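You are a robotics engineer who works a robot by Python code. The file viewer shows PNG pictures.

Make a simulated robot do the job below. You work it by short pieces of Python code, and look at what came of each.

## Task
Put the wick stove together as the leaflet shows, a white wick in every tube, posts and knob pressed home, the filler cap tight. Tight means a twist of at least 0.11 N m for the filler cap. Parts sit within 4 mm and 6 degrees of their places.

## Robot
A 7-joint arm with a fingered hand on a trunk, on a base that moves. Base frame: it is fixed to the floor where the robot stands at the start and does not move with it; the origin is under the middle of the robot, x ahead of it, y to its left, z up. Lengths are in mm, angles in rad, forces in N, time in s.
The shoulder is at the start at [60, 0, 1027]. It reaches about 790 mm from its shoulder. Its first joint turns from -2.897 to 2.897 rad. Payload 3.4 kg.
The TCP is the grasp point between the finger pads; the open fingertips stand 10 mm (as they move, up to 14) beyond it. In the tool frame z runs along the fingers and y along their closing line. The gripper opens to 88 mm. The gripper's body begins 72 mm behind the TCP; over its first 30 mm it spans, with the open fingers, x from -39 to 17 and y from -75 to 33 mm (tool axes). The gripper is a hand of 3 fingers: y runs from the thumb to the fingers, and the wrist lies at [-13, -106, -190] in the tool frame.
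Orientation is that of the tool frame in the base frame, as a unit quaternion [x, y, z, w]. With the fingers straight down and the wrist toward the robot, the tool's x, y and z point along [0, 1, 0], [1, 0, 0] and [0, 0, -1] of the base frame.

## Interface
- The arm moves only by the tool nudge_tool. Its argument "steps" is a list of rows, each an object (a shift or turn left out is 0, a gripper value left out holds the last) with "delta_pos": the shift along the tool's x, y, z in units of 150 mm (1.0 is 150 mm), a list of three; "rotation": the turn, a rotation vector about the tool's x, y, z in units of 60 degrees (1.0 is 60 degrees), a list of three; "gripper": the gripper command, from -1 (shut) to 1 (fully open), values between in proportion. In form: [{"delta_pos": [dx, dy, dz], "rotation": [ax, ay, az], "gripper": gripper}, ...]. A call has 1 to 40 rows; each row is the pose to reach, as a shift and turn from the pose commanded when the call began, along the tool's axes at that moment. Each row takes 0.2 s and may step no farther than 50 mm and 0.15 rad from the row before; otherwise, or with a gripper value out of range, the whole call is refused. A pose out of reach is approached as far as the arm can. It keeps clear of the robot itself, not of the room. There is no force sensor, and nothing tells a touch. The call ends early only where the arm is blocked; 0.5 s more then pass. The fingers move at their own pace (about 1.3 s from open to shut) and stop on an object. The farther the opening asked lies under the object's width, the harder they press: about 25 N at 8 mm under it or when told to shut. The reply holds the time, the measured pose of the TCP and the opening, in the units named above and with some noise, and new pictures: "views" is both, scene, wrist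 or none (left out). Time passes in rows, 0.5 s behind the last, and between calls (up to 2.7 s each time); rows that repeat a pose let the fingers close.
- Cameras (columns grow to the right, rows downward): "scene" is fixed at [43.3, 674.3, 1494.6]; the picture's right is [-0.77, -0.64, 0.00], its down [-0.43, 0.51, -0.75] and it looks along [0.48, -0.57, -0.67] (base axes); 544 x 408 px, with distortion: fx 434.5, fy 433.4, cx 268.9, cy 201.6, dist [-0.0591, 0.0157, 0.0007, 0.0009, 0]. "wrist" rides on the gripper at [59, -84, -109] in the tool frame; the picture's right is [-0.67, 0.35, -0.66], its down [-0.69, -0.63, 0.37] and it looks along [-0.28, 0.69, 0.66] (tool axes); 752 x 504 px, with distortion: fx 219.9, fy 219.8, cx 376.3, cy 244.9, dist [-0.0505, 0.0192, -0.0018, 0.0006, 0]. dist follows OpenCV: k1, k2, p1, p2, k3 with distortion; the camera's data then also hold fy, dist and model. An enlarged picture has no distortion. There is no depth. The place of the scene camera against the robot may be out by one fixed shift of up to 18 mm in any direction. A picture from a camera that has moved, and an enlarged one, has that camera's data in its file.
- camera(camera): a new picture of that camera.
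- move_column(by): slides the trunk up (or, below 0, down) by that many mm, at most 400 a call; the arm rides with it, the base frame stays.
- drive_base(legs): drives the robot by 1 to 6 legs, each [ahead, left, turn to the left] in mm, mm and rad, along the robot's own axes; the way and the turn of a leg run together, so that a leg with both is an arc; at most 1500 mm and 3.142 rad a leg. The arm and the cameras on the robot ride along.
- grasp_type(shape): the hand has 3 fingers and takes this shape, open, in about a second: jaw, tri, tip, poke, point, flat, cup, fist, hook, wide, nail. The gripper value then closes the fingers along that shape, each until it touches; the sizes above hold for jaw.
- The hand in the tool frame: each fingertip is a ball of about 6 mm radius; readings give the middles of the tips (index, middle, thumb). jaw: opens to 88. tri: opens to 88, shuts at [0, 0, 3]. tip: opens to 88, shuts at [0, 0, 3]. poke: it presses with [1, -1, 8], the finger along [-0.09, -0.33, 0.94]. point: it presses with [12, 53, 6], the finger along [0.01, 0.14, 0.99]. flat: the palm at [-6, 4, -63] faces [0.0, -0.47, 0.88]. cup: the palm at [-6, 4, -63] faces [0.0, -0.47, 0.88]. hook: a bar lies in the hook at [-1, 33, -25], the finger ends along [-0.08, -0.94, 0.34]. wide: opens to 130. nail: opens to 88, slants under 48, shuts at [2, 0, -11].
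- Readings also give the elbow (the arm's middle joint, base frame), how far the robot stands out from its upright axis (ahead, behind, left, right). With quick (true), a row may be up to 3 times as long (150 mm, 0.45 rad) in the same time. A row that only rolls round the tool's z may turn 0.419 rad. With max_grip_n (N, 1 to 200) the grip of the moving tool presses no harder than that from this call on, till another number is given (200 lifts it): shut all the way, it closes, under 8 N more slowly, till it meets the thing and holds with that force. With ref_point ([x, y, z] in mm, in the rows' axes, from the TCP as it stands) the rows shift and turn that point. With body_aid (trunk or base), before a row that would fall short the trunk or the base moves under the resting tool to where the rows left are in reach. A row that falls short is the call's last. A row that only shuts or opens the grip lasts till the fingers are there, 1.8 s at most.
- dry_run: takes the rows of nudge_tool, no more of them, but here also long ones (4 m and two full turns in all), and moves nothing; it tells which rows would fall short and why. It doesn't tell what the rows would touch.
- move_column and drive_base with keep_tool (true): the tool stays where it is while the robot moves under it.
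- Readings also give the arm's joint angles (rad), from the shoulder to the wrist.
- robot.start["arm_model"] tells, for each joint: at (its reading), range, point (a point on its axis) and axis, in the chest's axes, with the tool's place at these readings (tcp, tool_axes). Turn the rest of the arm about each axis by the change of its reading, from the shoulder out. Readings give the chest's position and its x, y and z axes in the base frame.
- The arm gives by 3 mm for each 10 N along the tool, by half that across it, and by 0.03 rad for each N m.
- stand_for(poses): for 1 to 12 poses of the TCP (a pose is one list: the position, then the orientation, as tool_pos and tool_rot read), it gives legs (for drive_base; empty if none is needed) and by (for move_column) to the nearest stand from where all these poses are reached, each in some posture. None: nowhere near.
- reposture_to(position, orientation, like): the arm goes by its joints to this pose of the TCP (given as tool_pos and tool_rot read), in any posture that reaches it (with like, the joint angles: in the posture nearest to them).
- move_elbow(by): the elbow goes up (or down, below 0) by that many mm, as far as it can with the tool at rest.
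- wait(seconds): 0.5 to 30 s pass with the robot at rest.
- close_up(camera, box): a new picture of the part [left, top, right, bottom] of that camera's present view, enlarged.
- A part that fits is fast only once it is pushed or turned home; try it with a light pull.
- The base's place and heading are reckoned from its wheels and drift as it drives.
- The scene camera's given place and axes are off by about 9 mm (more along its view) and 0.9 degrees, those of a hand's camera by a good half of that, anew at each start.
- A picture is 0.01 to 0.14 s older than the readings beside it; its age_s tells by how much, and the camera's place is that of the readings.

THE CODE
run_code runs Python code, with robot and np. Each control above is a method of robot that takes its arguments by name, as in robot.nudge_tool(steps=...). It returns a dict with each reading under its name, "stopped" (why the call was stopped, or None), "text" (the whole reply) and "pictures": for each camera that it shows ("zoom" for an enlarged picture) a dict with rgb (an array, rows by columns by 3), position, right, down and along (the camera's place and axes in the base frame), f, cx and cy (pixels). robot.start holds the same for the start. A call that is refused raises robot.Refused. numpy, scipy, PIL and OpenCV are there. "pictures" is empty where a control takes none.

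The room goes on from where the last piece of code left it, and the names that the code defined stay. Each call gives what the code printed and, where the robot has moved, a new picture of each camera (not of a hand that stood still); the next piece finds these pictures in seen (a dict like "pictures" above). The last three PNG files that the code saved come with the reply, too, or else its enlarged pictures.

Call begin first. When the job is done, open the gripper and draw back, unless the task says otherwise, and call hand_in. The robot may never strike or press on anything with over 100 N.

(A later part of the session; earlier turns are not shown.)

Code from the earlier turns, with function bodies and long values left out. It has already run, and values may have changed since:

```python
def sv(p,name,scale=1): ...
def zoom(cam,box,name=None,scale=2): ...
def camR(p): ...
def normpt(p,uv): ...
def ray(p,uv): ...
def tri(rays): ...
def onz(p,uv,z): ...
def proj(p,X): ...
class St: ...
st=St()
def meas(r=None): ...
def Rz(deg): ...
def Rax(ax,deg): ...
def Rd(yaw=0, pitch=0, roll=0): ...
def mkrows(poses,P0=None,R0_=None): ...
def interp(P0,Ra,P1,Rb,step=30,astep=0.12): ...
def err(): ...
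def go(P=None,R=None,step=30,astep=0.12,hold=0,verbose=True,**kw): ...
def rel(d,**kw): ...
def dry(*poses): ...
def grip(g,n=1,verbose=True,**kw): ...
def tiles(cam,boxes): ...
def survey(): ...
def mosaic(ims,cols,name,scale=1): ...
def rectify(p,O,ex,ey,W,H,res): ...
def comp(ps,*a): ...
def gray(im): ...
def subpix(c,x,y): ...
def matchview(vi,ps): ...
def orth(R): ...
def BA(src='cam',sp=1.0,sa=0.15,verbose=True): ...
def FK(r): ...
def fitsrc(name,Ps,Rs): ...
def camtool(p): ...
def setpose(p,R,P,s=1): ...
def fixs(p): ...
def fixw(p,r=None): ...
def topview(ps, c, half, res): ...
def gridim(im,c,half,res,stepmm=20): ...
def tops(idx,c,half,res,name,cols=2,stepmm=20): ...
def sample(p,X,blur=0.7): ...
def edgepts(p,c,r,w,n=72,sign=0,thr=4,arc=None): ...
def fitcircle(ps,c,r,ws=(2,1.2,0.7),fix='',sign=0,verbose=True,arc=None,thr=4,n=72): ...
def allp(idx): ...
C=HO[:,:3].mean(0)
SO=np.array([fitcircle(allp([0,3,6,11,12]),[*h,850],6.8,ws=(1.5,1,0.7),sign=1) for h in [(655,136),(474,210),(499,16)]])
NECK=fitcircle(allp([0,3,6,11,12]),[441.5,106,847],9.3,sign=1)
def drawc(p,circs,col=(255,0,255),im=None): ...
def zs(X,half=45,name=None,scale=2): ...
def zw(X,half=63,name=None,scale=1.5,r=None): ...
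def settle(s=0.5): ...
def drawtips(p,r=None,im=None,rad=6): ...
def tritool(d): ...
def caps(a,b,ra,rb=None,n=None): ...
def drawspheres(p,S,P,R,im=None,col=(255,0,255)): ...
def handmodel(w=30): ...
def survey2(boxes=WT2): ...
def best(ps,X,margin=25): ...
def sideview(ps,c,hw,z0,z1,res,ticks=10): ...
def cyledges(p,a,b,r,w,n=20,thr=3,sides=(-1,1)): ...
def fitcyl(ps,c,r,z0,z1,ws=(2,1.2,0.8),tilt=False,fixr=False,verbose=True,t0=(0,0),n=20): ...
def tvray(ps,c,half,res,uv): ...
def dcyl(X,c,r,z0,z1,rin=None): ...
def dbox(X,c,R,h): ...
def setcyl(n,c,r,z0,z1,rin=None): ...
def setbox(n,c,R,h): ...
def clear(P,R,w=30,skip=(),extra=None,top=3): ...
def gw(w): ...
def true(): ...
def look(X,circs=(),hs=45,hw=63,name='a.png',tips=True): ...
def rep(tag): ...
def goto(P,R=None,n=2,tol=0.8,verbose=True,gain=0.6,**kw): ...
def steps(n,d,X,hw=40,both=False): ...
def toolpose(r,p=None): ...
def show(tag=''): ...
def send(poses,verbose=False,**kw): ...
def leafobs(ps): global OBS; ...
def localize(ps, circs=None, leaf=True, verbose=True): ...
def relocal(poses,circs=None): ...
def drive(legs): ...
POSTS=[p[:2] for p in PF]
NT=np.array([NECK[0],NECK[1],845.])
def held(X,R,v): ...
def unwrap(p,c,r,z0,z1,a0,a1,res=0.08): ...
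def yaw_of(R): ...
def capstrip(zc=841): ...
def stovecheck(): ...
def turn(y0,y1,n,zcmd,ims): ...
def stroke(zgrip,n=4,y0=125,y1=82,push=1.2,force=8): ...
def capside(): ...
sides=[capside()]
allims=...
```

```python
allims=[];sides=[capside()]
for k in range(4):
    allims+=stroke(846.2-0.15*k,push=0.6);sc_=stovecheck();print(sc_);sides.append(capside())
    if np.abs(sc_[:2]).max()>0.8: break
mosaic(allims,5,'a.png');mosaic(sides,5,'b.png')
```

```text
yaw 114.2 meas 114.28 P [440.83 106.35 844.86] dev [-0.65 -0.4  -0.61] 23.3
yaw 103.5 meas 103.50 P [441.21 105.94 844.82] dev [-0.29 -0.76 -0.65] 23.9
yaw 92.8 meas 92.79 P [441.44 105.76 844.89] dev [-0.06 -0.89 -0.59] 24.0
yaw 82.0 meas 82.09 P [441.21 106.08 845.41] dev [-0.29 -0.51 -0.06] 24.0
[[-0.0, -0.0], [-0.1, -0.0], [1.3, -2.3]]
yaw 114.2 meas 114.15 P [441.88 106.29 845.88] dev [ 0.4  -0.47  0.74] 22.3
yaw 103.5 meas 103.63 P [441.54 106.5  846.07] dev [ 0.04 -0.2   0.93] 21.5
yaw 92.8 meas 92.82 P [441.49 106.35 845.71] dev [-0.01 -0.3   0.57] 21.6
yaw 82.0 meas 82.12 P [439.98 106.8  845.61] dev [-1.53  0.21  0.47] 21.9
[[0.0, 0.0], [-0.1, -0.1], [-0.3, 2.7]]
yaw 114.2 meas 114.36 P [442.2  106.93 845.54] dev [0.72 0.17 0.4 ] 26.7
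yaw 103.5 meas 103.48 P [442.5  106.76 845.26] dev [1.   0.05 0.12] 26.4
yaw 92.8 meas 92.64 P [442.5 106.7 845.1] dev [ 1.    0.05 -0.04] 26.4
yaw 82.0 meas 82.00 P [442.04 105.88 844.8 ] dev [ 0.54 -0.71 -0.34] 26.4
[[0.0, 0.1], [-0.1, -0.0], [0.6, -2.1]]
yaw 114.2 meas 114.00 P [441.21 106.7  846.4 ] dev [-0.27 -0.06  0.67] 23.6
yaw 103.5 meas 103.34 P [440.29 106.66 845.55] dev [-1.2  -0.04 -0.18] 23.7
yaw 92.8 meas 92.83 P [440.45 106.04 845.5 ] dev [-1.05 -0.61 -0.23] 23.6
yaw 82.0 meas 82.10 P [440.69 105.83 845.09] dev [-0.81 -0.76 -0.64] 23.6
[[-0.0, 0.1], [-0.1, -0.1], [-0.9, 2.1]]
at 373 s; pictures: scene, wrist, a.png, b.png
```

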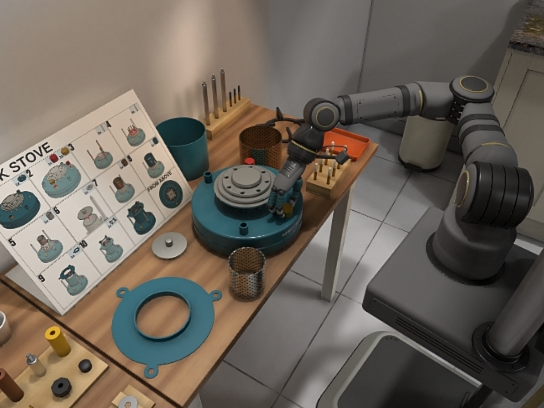

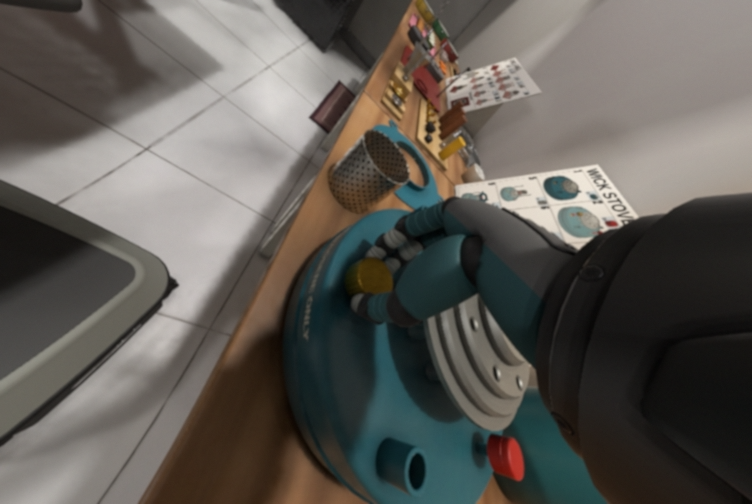

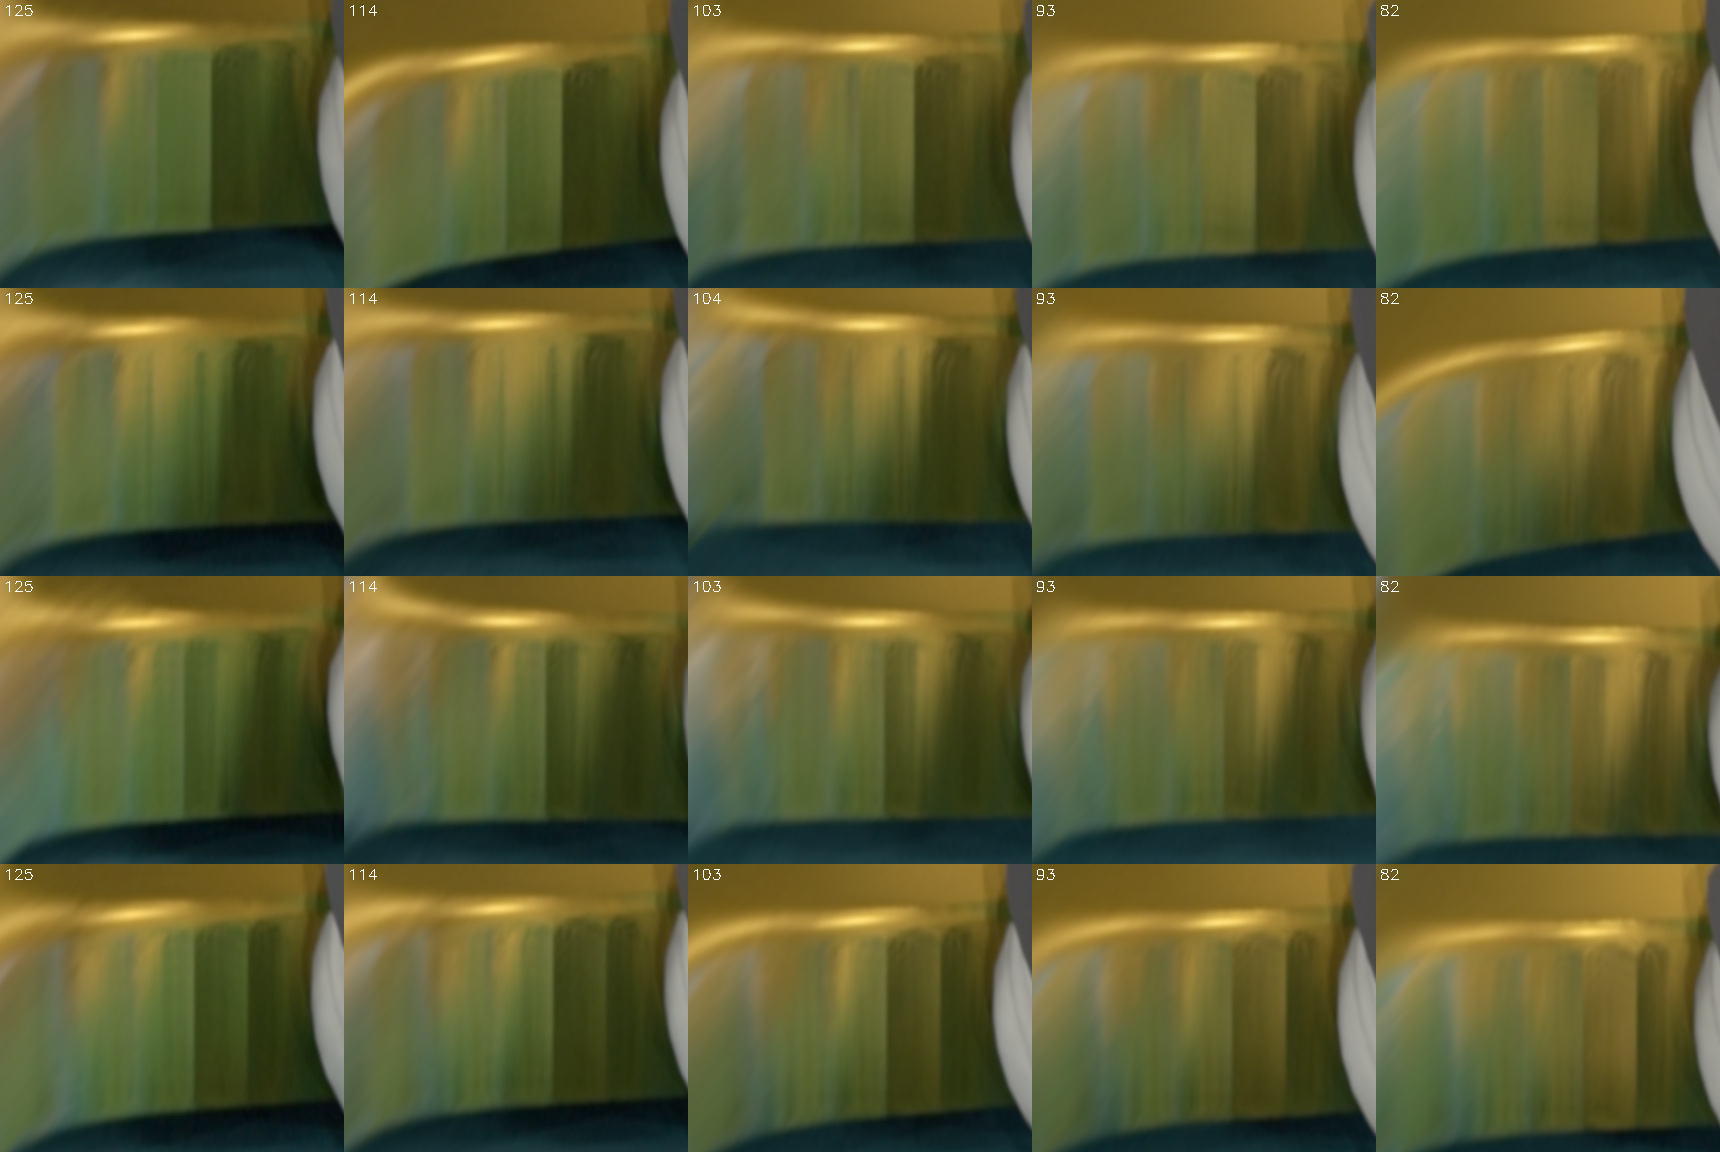

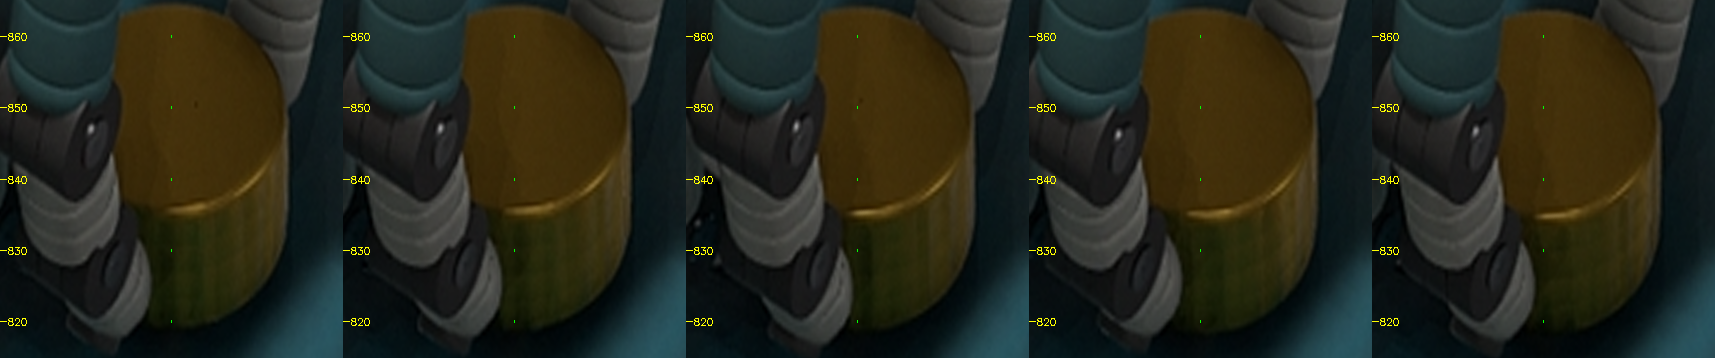

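```python
allims=[];sides=[capside()]
for k in range(3):
    allims+=stroke(845.9-0.1*k,push=0.6);sc_=stovecheck();print(sc_);sides.append(capside())
    if np.abs(sc_[:2]).max()>0.8: break
mosaic(allims,5,'a.png');mosaic(sides,5,'b.png')
```

```text
yaw 114.2 meas 114.20 P [441.15 106.81 844.45] dev [-0.33  0.06 -0.54] 26.0
yaw 103.5 meas 103.17 P [441.86 106.69 844.9 ] dev [ 0.36 -0.01 -0.09] 26.1
yaw 92.8 meas 92.81 P [441.77 106.86 845.52] dev [0.27 0.21 0.54] 24.2
yaw 82.0 meas 81.94 P [442.11 106.14 844.46] dev [ 0.6  -0.45 -0.52] 26.2
[[-0.1, 0.0], [-0.1, -0.1], [0.1, -1.3]]
yaw 114.2 meas 114.20 P [440.11 106.81 845.75] dev [-1.37  0.05  0.47] 23.7
yaw 103.5 meas 103.63 P [440.38 106.65 845.19] dev [-1.11 -0.05 -0.1 ] 23.7
yaw 92.8 meas 92.84 P [440.59 106.67 845.08] dev [-0.92  0.02 -0.2 ] 24.6
yaw 82.0 meas 82.11 P [440.   106.65 844.43] dev [-1.51  0.06 -0.86] 24.6
[[0.0, 0.0], [-0.1, -0.1], [-1.1, -0.8]]
yaw 114.2 meas 114.18 P [441.28 106.76 845.63] dev [-0.2   0.01  0.68] 25.3
yaw 103.5 meas 103.68 P [441.32 106.47 845.08] dev [-0.18 -0.23  0.13] 25.3
yaw 92.8 meas 92.61 P [441.62 106.4  845.01] dev [ 0.12 -0.25  0.07] 25.3
yaw 82.0 meas 82.15 P [441.39 106.56 845.52] dev [-0.11 -0.03  0.57] 25.3
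[[0.0, 0.0], [-0.1, -0.1], [-0.4, -0.5]]
at 407 s; pictures: scene, wrist, a.png, b.png
```

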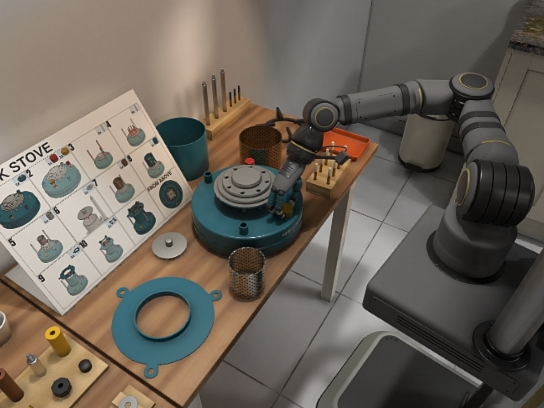

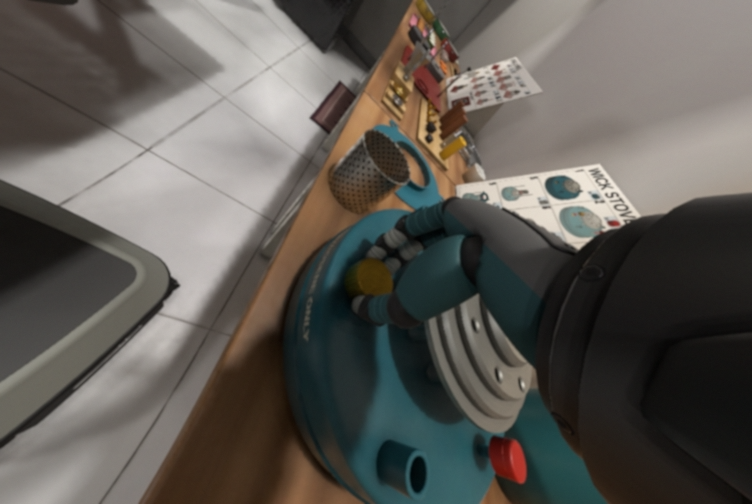

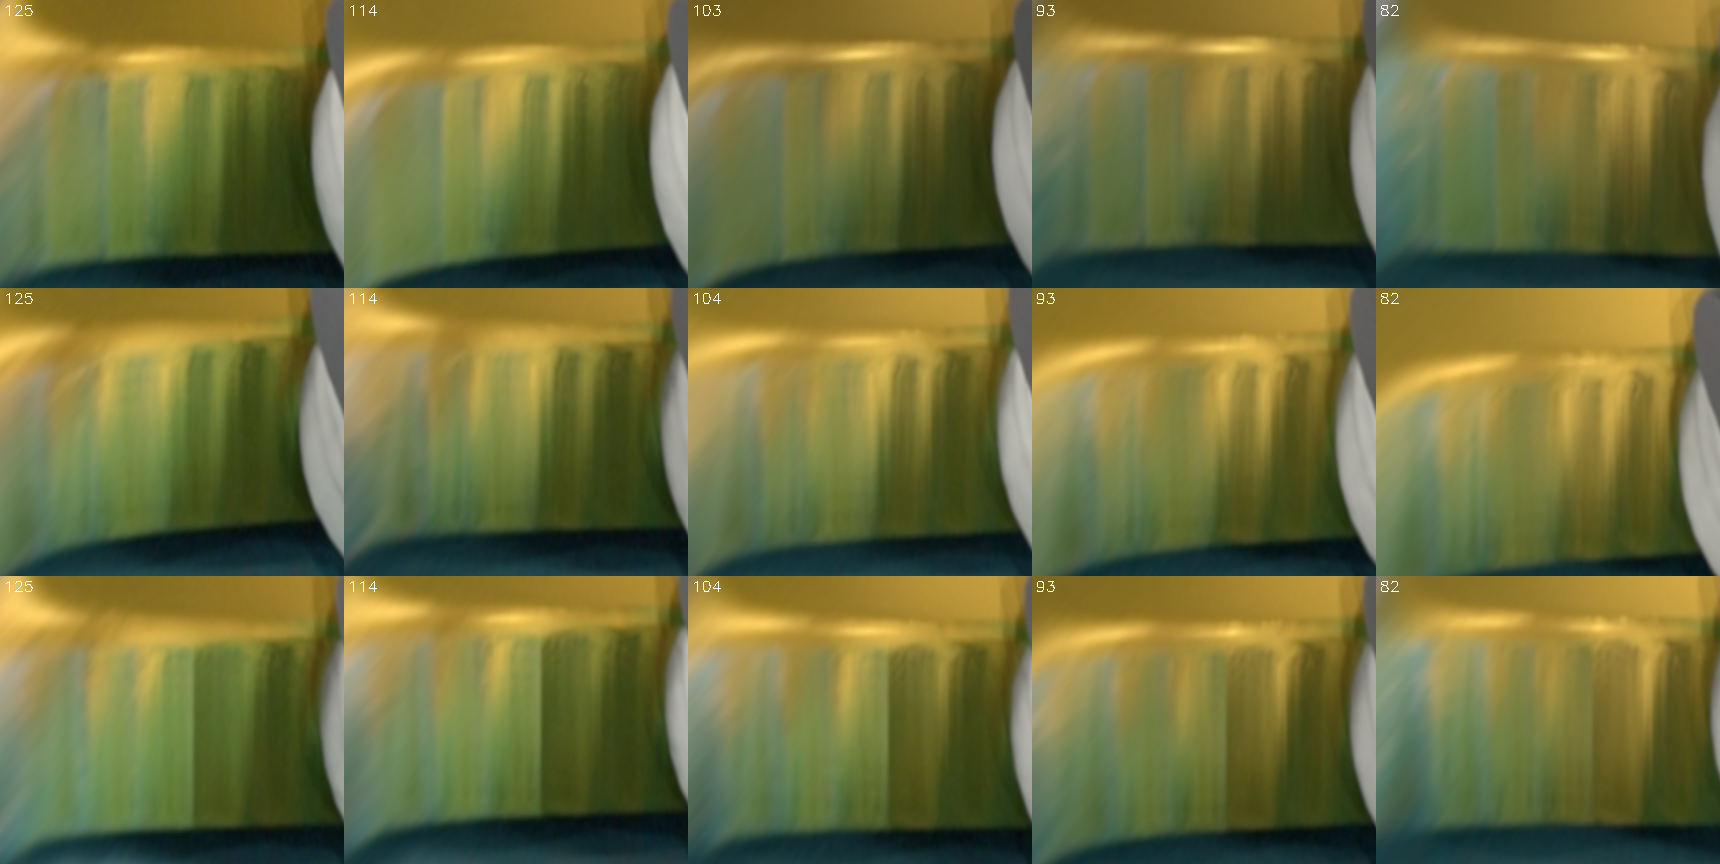

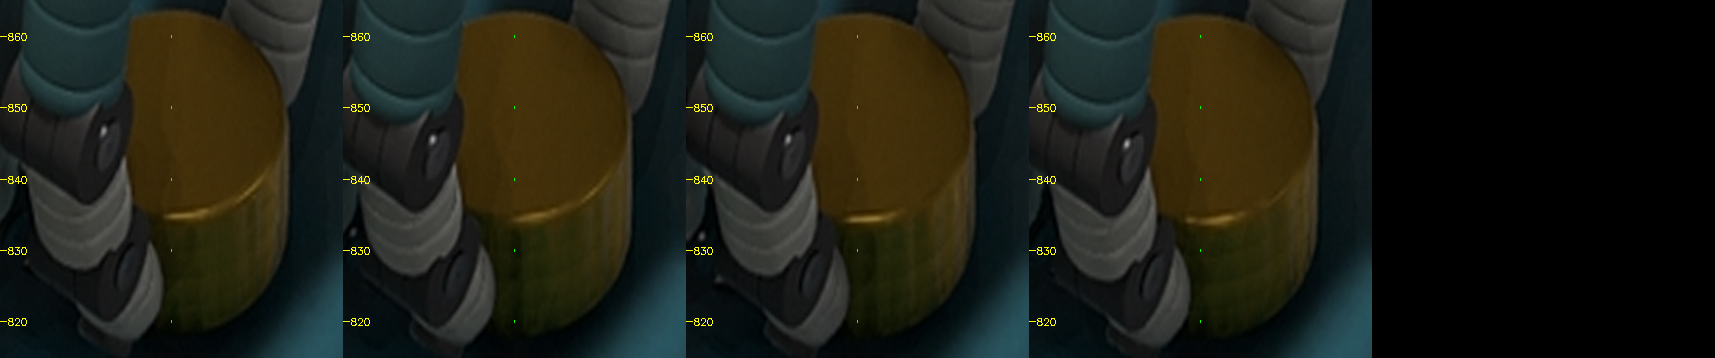

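```python
allims=[];sides=[capside()]
for k in range(2):
    allims+=stroke(845.6,n=9,push=0.4);sc_=stovecheck();print(sc_);sides.append(capside())
    if np.abs(sc_[:2]).max()>0.8: break
mosaic(allims,5,'a.png');mosaic(sides,5,'b.png')
```

```text
yaw 120.2 meas 120.24 P [441.22 106.18 844.49] dev [-0.24 -0.6  -1.01] 24.7
yaw 115.4 meas 115.53 P [441.86 106.7  844.87] dev [ 0.39 -0.06 -0.63] 24.7
yaw 110.7 meas 110.68 P [441.8  106.41 844.83] dev [ 0.32 -0.33 -0.67] 25.3
yaw 105.9 meas 106.04 P [442.01 106.29 844.79] dev [ 0.52 -0.42 -0.71] 24.2
yaw 101.1 meas 101.24 P [441.86 106.95 845.76] dev [0.36 0.26 0.26] 24.2
yaw 96.3 meas 96.42 P [442.45 106.19 845.64] dev [ 0.95 -0.47  0.14] 24.5
yaw 91.6 meas 91.54 P [442.5  106.13 845.07] dev [ 0.99 -0.51 -0.43] 24.5
yaw 86.8 meas 86.90 P [443.14 105.96 844.8 ] dev [ 1.63 -0.65 -0.7 ] 25.8
yaw 82.0 meas 82.06 P [443.2  106.41 844.8 ] dev [ 1.7  -0.18 -0.7 ] 25.9
[[-0.0, 0.0], [-0.2, -0.0], [1.5, -1.2]]
yaw 120.2 meas 120.26 P [440.44 107.39 845.55] dev [-1.03  0.61  0.17] 25.6
yaw 115.4 meas 115.35 P [441.19 107.4  845.63] dev [-0.28  0.63  0.24] 25.1
yaw 110.7 meas 110.52 P [441.32 107.04 845.74] dev [-0.16  0.3   0.36] 25.0
yaw 105.9 meas 106.07 P [441.6  107.22 845.26] dev [ 0.11  0.51 -0.12] 24.8
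yaw 101.1 meas 101.30 P [441.65 108.45 845.35] dev [ 0.15  1.76 -0.03] 24.7
yaw 96.3 meas 96.48 P [442.23 107.84 845.19] dev [ 0.73  1.17 -0.19] 24.8
yaw 91.6 meas 91.76 P [441.96 107.64 845.04] dev [ 0.46  1.   -0.35] 24.8
yaw 86.8 meas 87.00 P [443.79 107.23 844.5 ] dev [ 2.29  0.62 -0.88] 24.4
yaw 82.0 meas 82.32 P [443.36 107.18 844.35] dev [ 1.86  0.59 -1.03] 24.3
[[-0.1, -0.1], [-0.2, 0.0], [1.1, -0.4]]
at 433 s; pictures: scene, wrist, a.png, b.png
```

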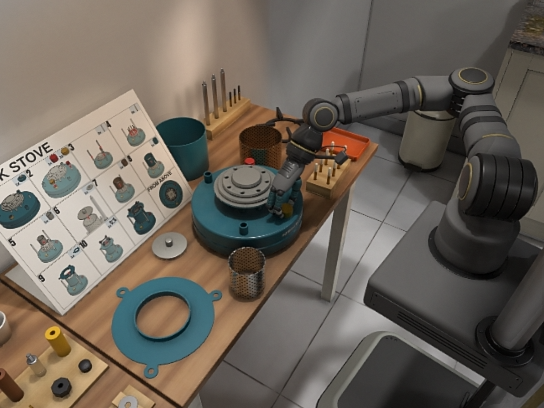

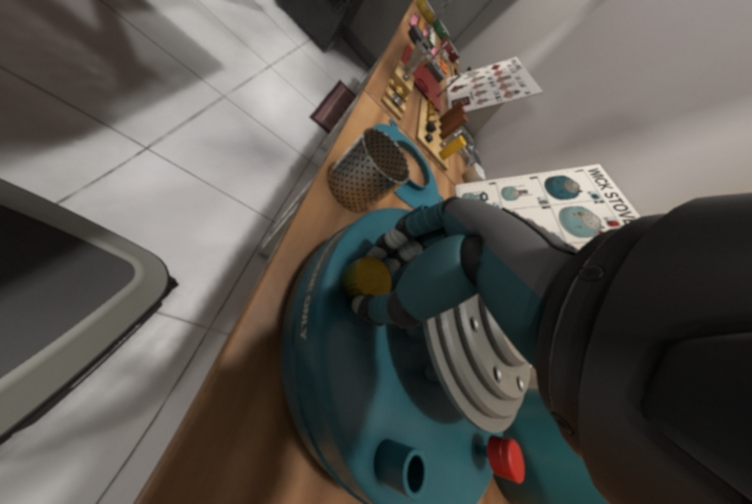

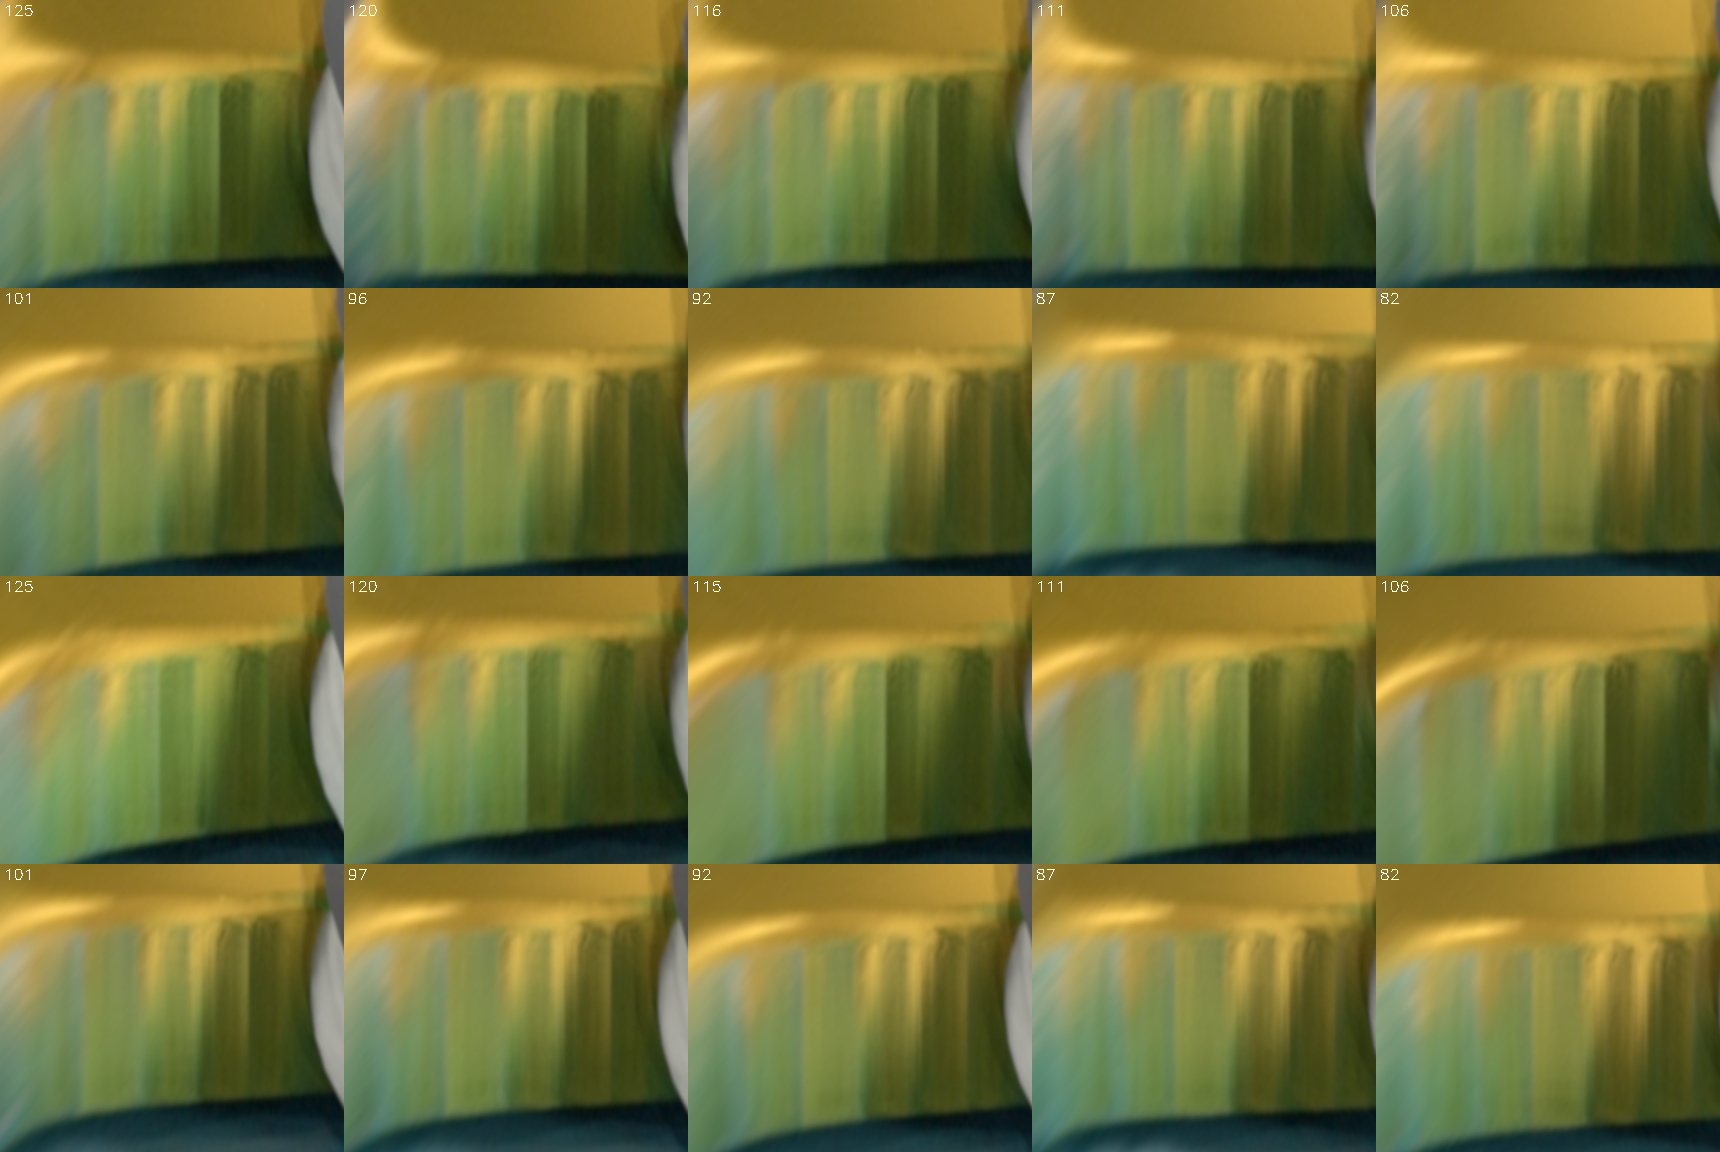

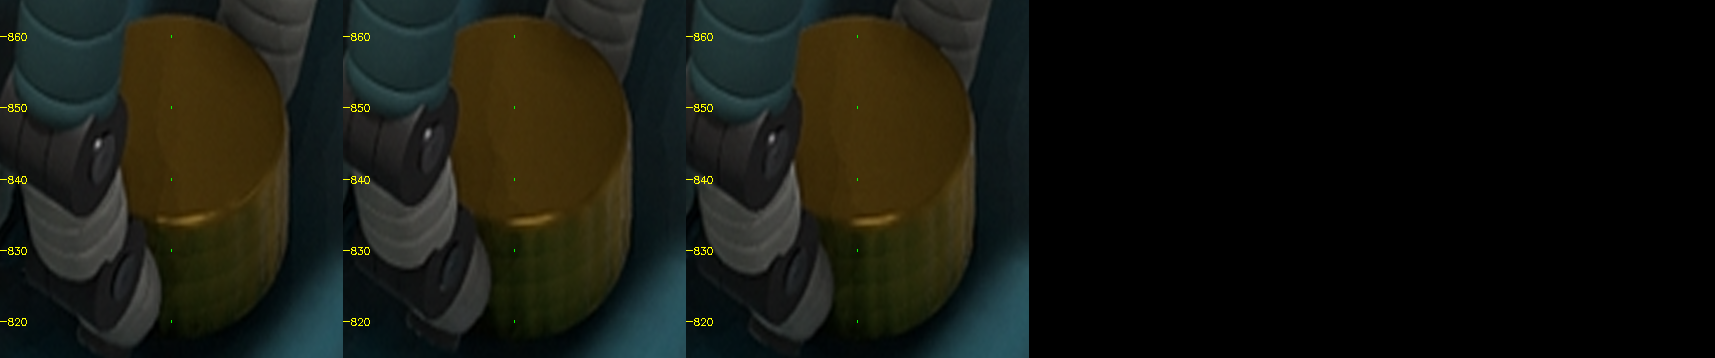

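```python
allims=stroke(845.8,n=6,y0=120,y1=90,push=0.3,force=15);print(stovecheck())
mosaic(allims,4,'a.png')
```

```text
yaw 115.0 meas 114.85 P [441.25 106.65 844.84] dev [-0.23 -0.11 -0.49] 23.0
yaw 110.0 meas 110.20 P [441.54 106.33 844.64] dev [ 0.05 -0.4  -0.69] 22.0
yaw 105.0 meas 105.00 P [441.3  106.26 844.71] dev [-0.19 -0.46 -0.62] 21.5
yaw 100.0 meas 100.43 P [441.73 106.75 845.56] dev [0.23 0.06 0.24] 21.4
yaw 95.0 meas 95.19 P [440.51 106.75 844.04] dev [-0.99  0.09 -1.29] 21.7
yaw 90.0 meas 90.62 P [440.67 106.61 844.37] dev [-0.83 -0.03 -0.96] 21.7
[[-0.1, -0.1], [-0.1, -0.0], [0.5, -1.5]]
at 443 s; pictures: scene, wrist, a.png
```

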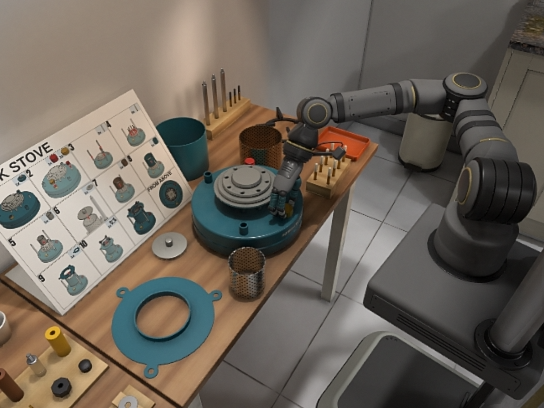

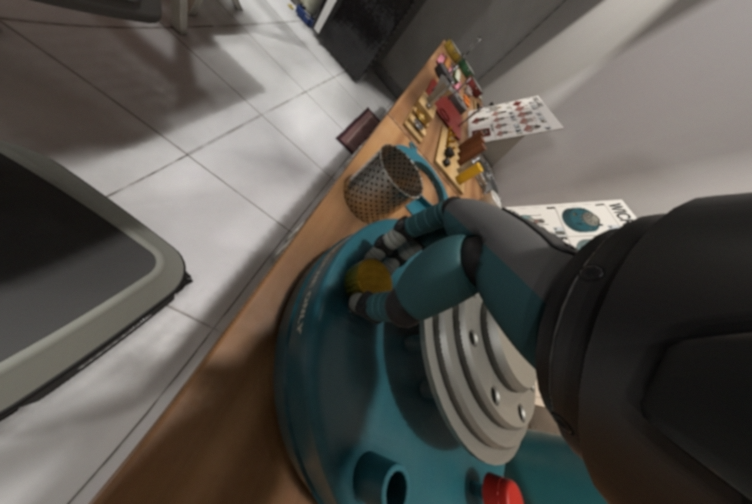

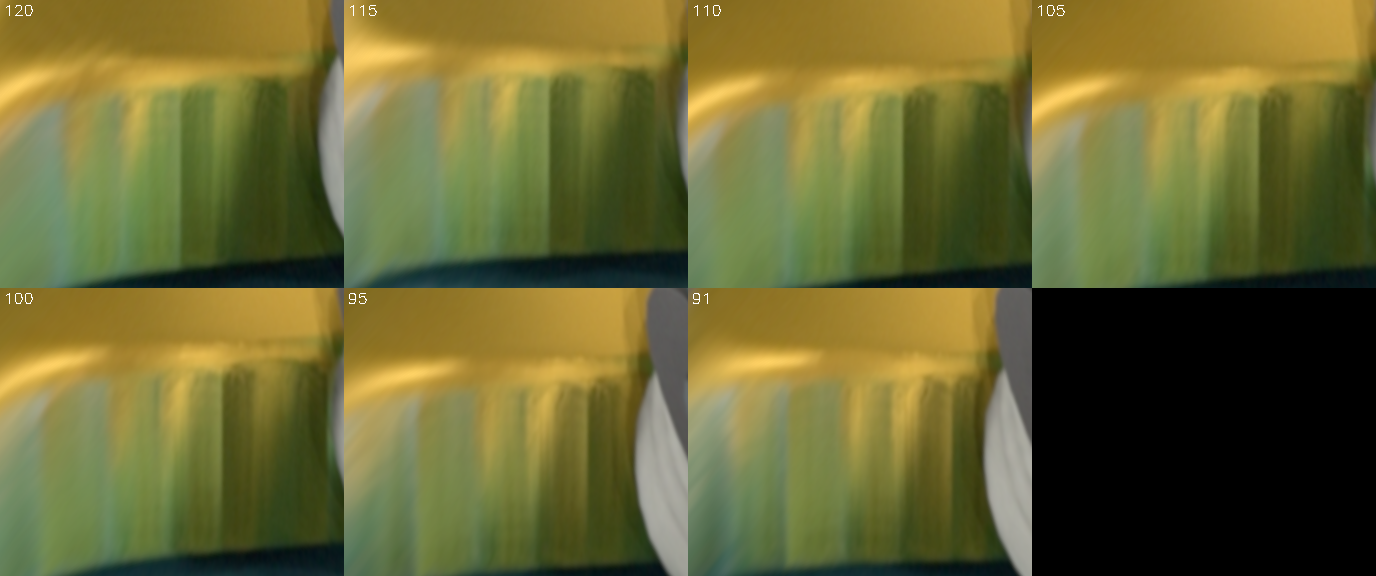

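```python
grip(gw(40),verbose=False);go(st.P+[0,0,4],Rd(97),verbose=False);rel([0,0,30],step=10,verbose=False);rel([0,0,110]);
setcyl('neck',NECK,16,830,848)
a=zs([C[0],C[1],850],70,'a.png')
for pitch in (0,15,25):
  for yaw in (-25,-10,5):
    print(pitch,yaw,[clear([*POSTS[i],912],Rd(yaw,pitch),26,skip=('p%d'%i,),top=2) for i in range(3)])
print(st.r['text'])
```

```text
t 448.2 P [440.56 106.22 989.27] dev [-2.53 -7.03  1.32] aerr [ 0.06  0.31 -0.26] w 38.9 stop None
0 -25 [[(15.0, 'wall'), (16.6, 'p1')], [(13.4, 'wall'), (16.5, 'p2')], [(11.8, 'wall'), (20.5, 'p1')]]
0 -10 [[(8.3, 'wall'), (22.7, 'p1')], [(6.8, 'wall'), (22.7, 'p2')], [(5.2, 'wall'), (27.9, 'p1')]]
0 5 [[(4.0, 'wall'), (28.0, 'p1')], [(2.5, 'wall'), (27.9, 'p2')], [(0.9, 'wall'), (31.3, 'p1')]]
15 -25 [[(14.7, 'p1'), (21.3, 'wall')], [(14.6, 'p2'), (19.8, 'wall')], [(18.2, 'wall'), (21.1, 'p1')]]
15 -10 [[(15.9, 'wall'), (22.7, 'p1')], [(14.3, 'wall'), (22.7, 'p2')], [(12.7, 'wall'), (29.0, 'p1')]]
15 5 [[(11.9, 'wall'), (28.0, 'p1')], [(10.4, 'wall'), (28.0, 'p2')], [(8.8, 'wall'), (30.1, 'p1')]]
25 -25 [[(14.7, 'p1'), (26.4, 'wall')], [(14.6, 'p2'), (21.8, 'p0')], [(21.7, 'p1'), (23.2, 'wall')]]
25 -10 [[(21.9, 'p1'), (22.2, 'wall')], [(20.6, 'wall'), (21.8, 'p2')], [(19.0, 'wall'), (29.1, 'p1')]]
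25 5 [[(18.6, 'wall'), (27.8, 'p1')], [(17.0, 'wall'), (27.6, 'p0')], [(15.4, 'wall'), (27.6, 'p1')]]
t: 448.2
tool_pos: [439.7, 107.1, 989.3]
tool_rot: [-0.06, 0.998, 0.0, -0.002]
width: 38.9
shape: tri
fingertips: [[7.6, 26.1, 4.5], [-6.8, 26.9, 4.3], [0.8, -26.8, 3.2]]
joint angles: [1.026, 1.292, 1.836, 1.773, -0.74, 1.344, -0.88]
elbow: [234.9, -195.7, 1110.2]
joints allow a turn about the tool's z of: [4.538, -1.92]
trunk travel left (down, up): [-502.0, 88.0]
robot x, y, heading: [19.4, 0.1, -0.003]
stands out: [499.0, 256.0, 246.0, 263.0]
chest position: [19.6, -1.3, 1027.6]
chest axes: [[1.0, 0.0002, 0.0001], [-0.0002, 1.0, -0.0002], [-0.0001, 0.0002, 1.0]]
at 448 s; pictures: scene, wrist, a.png
```

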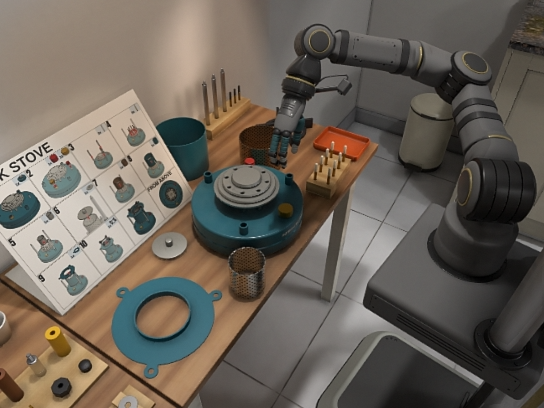

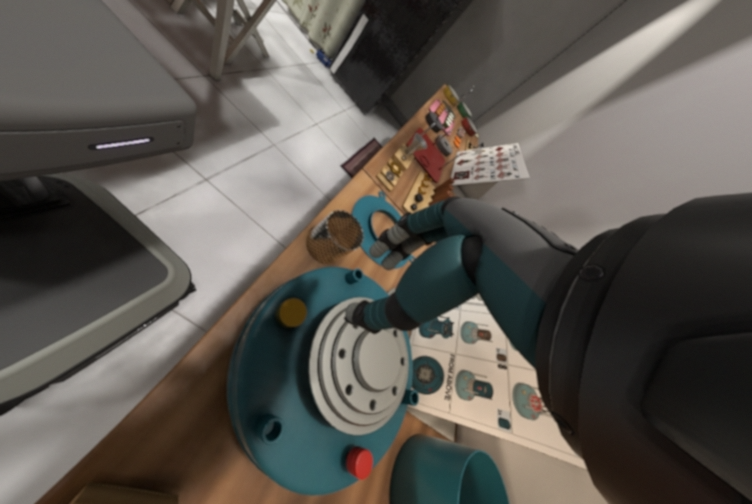

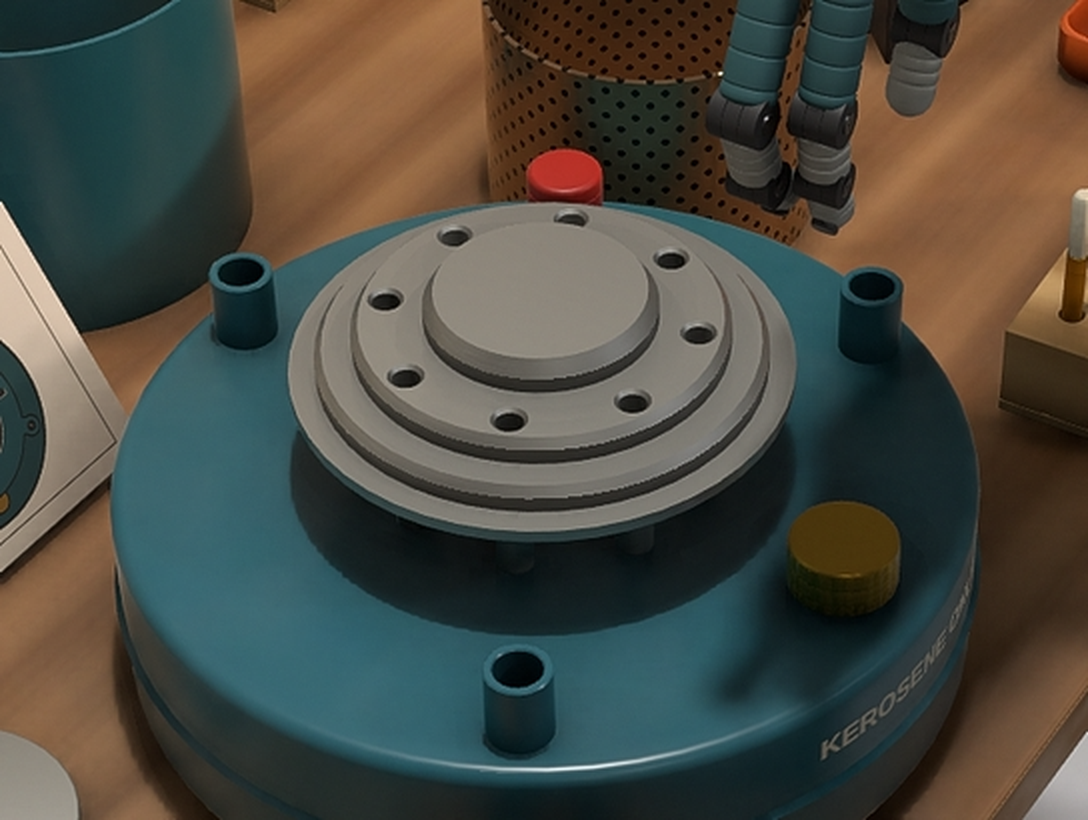

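```python
grip(1,verbose=False)
go([430,40,1050],Rd(10))
drive([[140,-30,0]])
relocal([([560,60,1020],Rd(0)),([580,20,1000],Rd(35)),([600,60,1000],Rd(-10))])
PP=[np.array([*POSTS[i],912.]) for i in range(3)]
RP=Rd(-10,20)
for i in range(3): print(dry(([760,-80,1040],RP),(PP[i]+[0,0,50],RP),(PP[i],RP),(PP[i]+[0,0,50],RP),([760,-80,1080],RP)))
for i,ys in [(0,(0,30)),(1,(0,-20,30)),(2,(0,40,70,-50))]:
    for y in ys: print(i,y,dry(([*SO[i,:2],1070],Rd(y,20)),([*SO[i,:2],975],Rd(y,20))).split('\n')[0])
```

```text
t 456.4 P [ 428.43   34.81 1050.74] dev [-1.57 -5.19  0.74] aerr [ 0.23  0.11 -0.34] w 82.5 stop None
None [154.8, -28.6, -0.001]
after drive t 458.5 P [ 565.22    5.67 1051.27] dev [-1.57 -5.19  0.74] aerr [ 0.12  0.08 -0.34] w 82.5 stop None
view 28
loc [ 1.19  0.05 -0.05 -0.   -0.01  0.04] nleaf 53 nedge 259 med 0.31
view 29
loc [ 0.82 -0.52  0.04  0.02 -0.    0.07] nleaf 82 nedge 239 med 0.34
view 30
loc [ 1.71 -0.3   0.33 -0.05  0.06  0.01] nleaf 34 nedge 226 med 0.29
dth [0.04 0.07 0.01] res [[-0.03  0.32 -0.16]
 [-0.47 -0.25 -0.06]
 [ 0.5  -0.07  0.22]]
relocal t 465.6 P [600.27  55.38 999.96] dev [-0.99 -4.44 -0.15] aerr [ 0.22  0.12 -0.4 ] w 82.5 stop None
every row is in reach
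fingertips at the last pose, as now bent (base frame): [[806.0, -86.0, 1094.0], [803.0, -100.0, 1093.0], [711.0, -76.0, 1061.0]]
every row is in reach
fingertips at the last pose, as now bent (base frame): [[806.0, -86.0, 1094.0], [803.0, -100.0, 1093.0], [711.0, -76.0, 1061.0]]
every row is in reach
fingertips at the last pose, as now bent (base frame): [[806.0, -86.0, 1094.0], [803.0, -100.0, 1093.0], [711.0, -76.0, 1061.0]]
0 0 every row is in reach
0 30 every row is in reach
1 0 every row is in reach
1 -20 every row is in reach
1 30 would fall short: row 2 (row 2: joint 4 at its end (1 is at the shoulder); short by 54.0 mm and 0.0 rad; the last pose is in reach with the trunk moved by -100.0 mm; with body_aid the robot looks for a place from which the rows are in reach)
2 0 would fall short: row 1, 2 (row 1: joint 3, 4 at its end (1 is at the shoulder); short by 21.0 mm and 0.07 rad; the last pose is in reach with the trunk moved by -250.0 mm; with body_aid the robot looks for a place from which the rows are in reach)
2 40 would fall short: row 2 (row 2: joint 4 at its end (1 is at the shoulder); short by 61.0 mm and 0.0 rad; the last pose is in reach with the trunk moved by -100.0 mm; with body_aid the robot looks for a place from which the rows are in reach)
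2 70 every row is in reach
2 -50 every row is in reach
at 466 s; pictures: scene, wrist, 963_zoom.png, 964_zoom.png, 965_zoom.png
```

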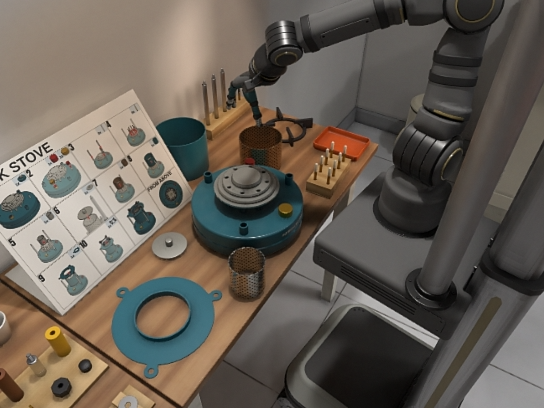

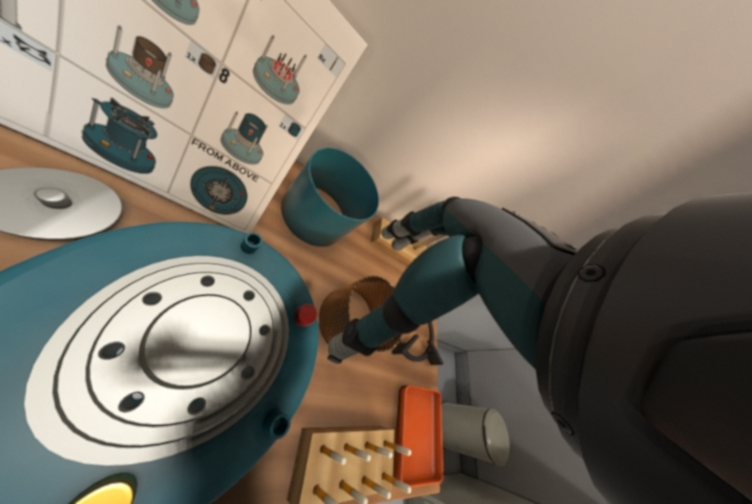

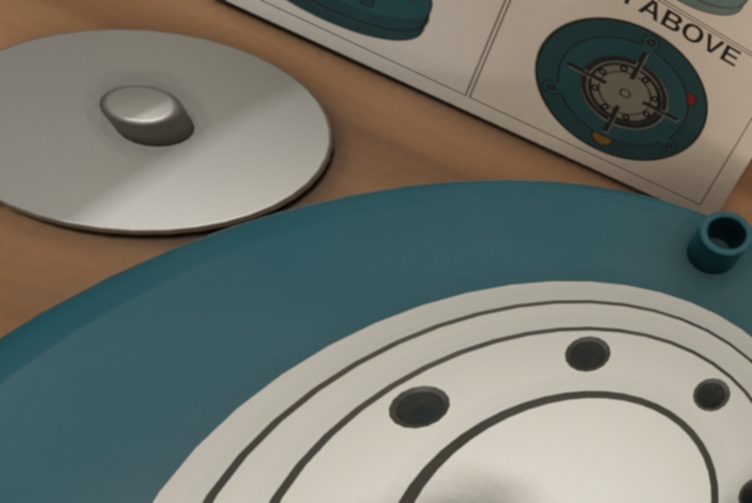

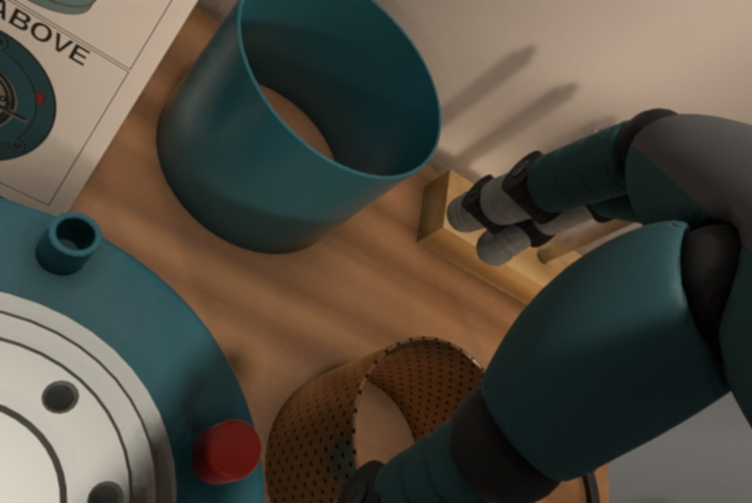

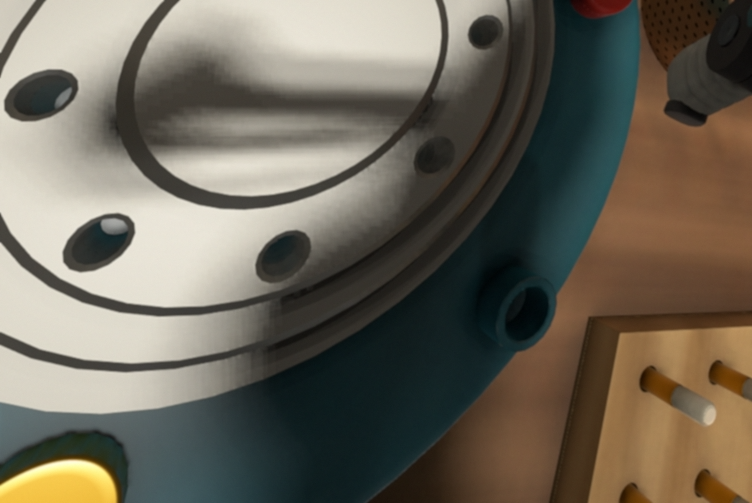

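```python
st.R=Rz(-0.3)@st.R;st.P=st.P+np.array([-1,-4.4,0]);st.off=np.zeros(3)
RP=Rd(-10,18)
GP=np.array([0,0,3.])
def postpre(i):
    T=held([*POSTS[i],910.],RP,GP)
    grip(gw(27),verbose=False)
    go([780,T[1]+10,1020],RP,verbose=False)
    go(T+[0,0,60]-st.off,RP,step=20,verbose=False)
    goto(T+[0,0,42],step=10)
    return T
T=postpre(0)
a,b=look([*POSTS[0],930],[[*POSTS[0],926,6.3],[*POSTS[0],900,6.3]])
```

```text
at [879.18 -84.17 953.58] miss [-0.73  0.29 -1.27] off [-0.45  0.26 -0.41] aerr [ 0.04  0.15 -0.18] w 26.7
at 474 s; pictures: scene, wrist, a.png
```

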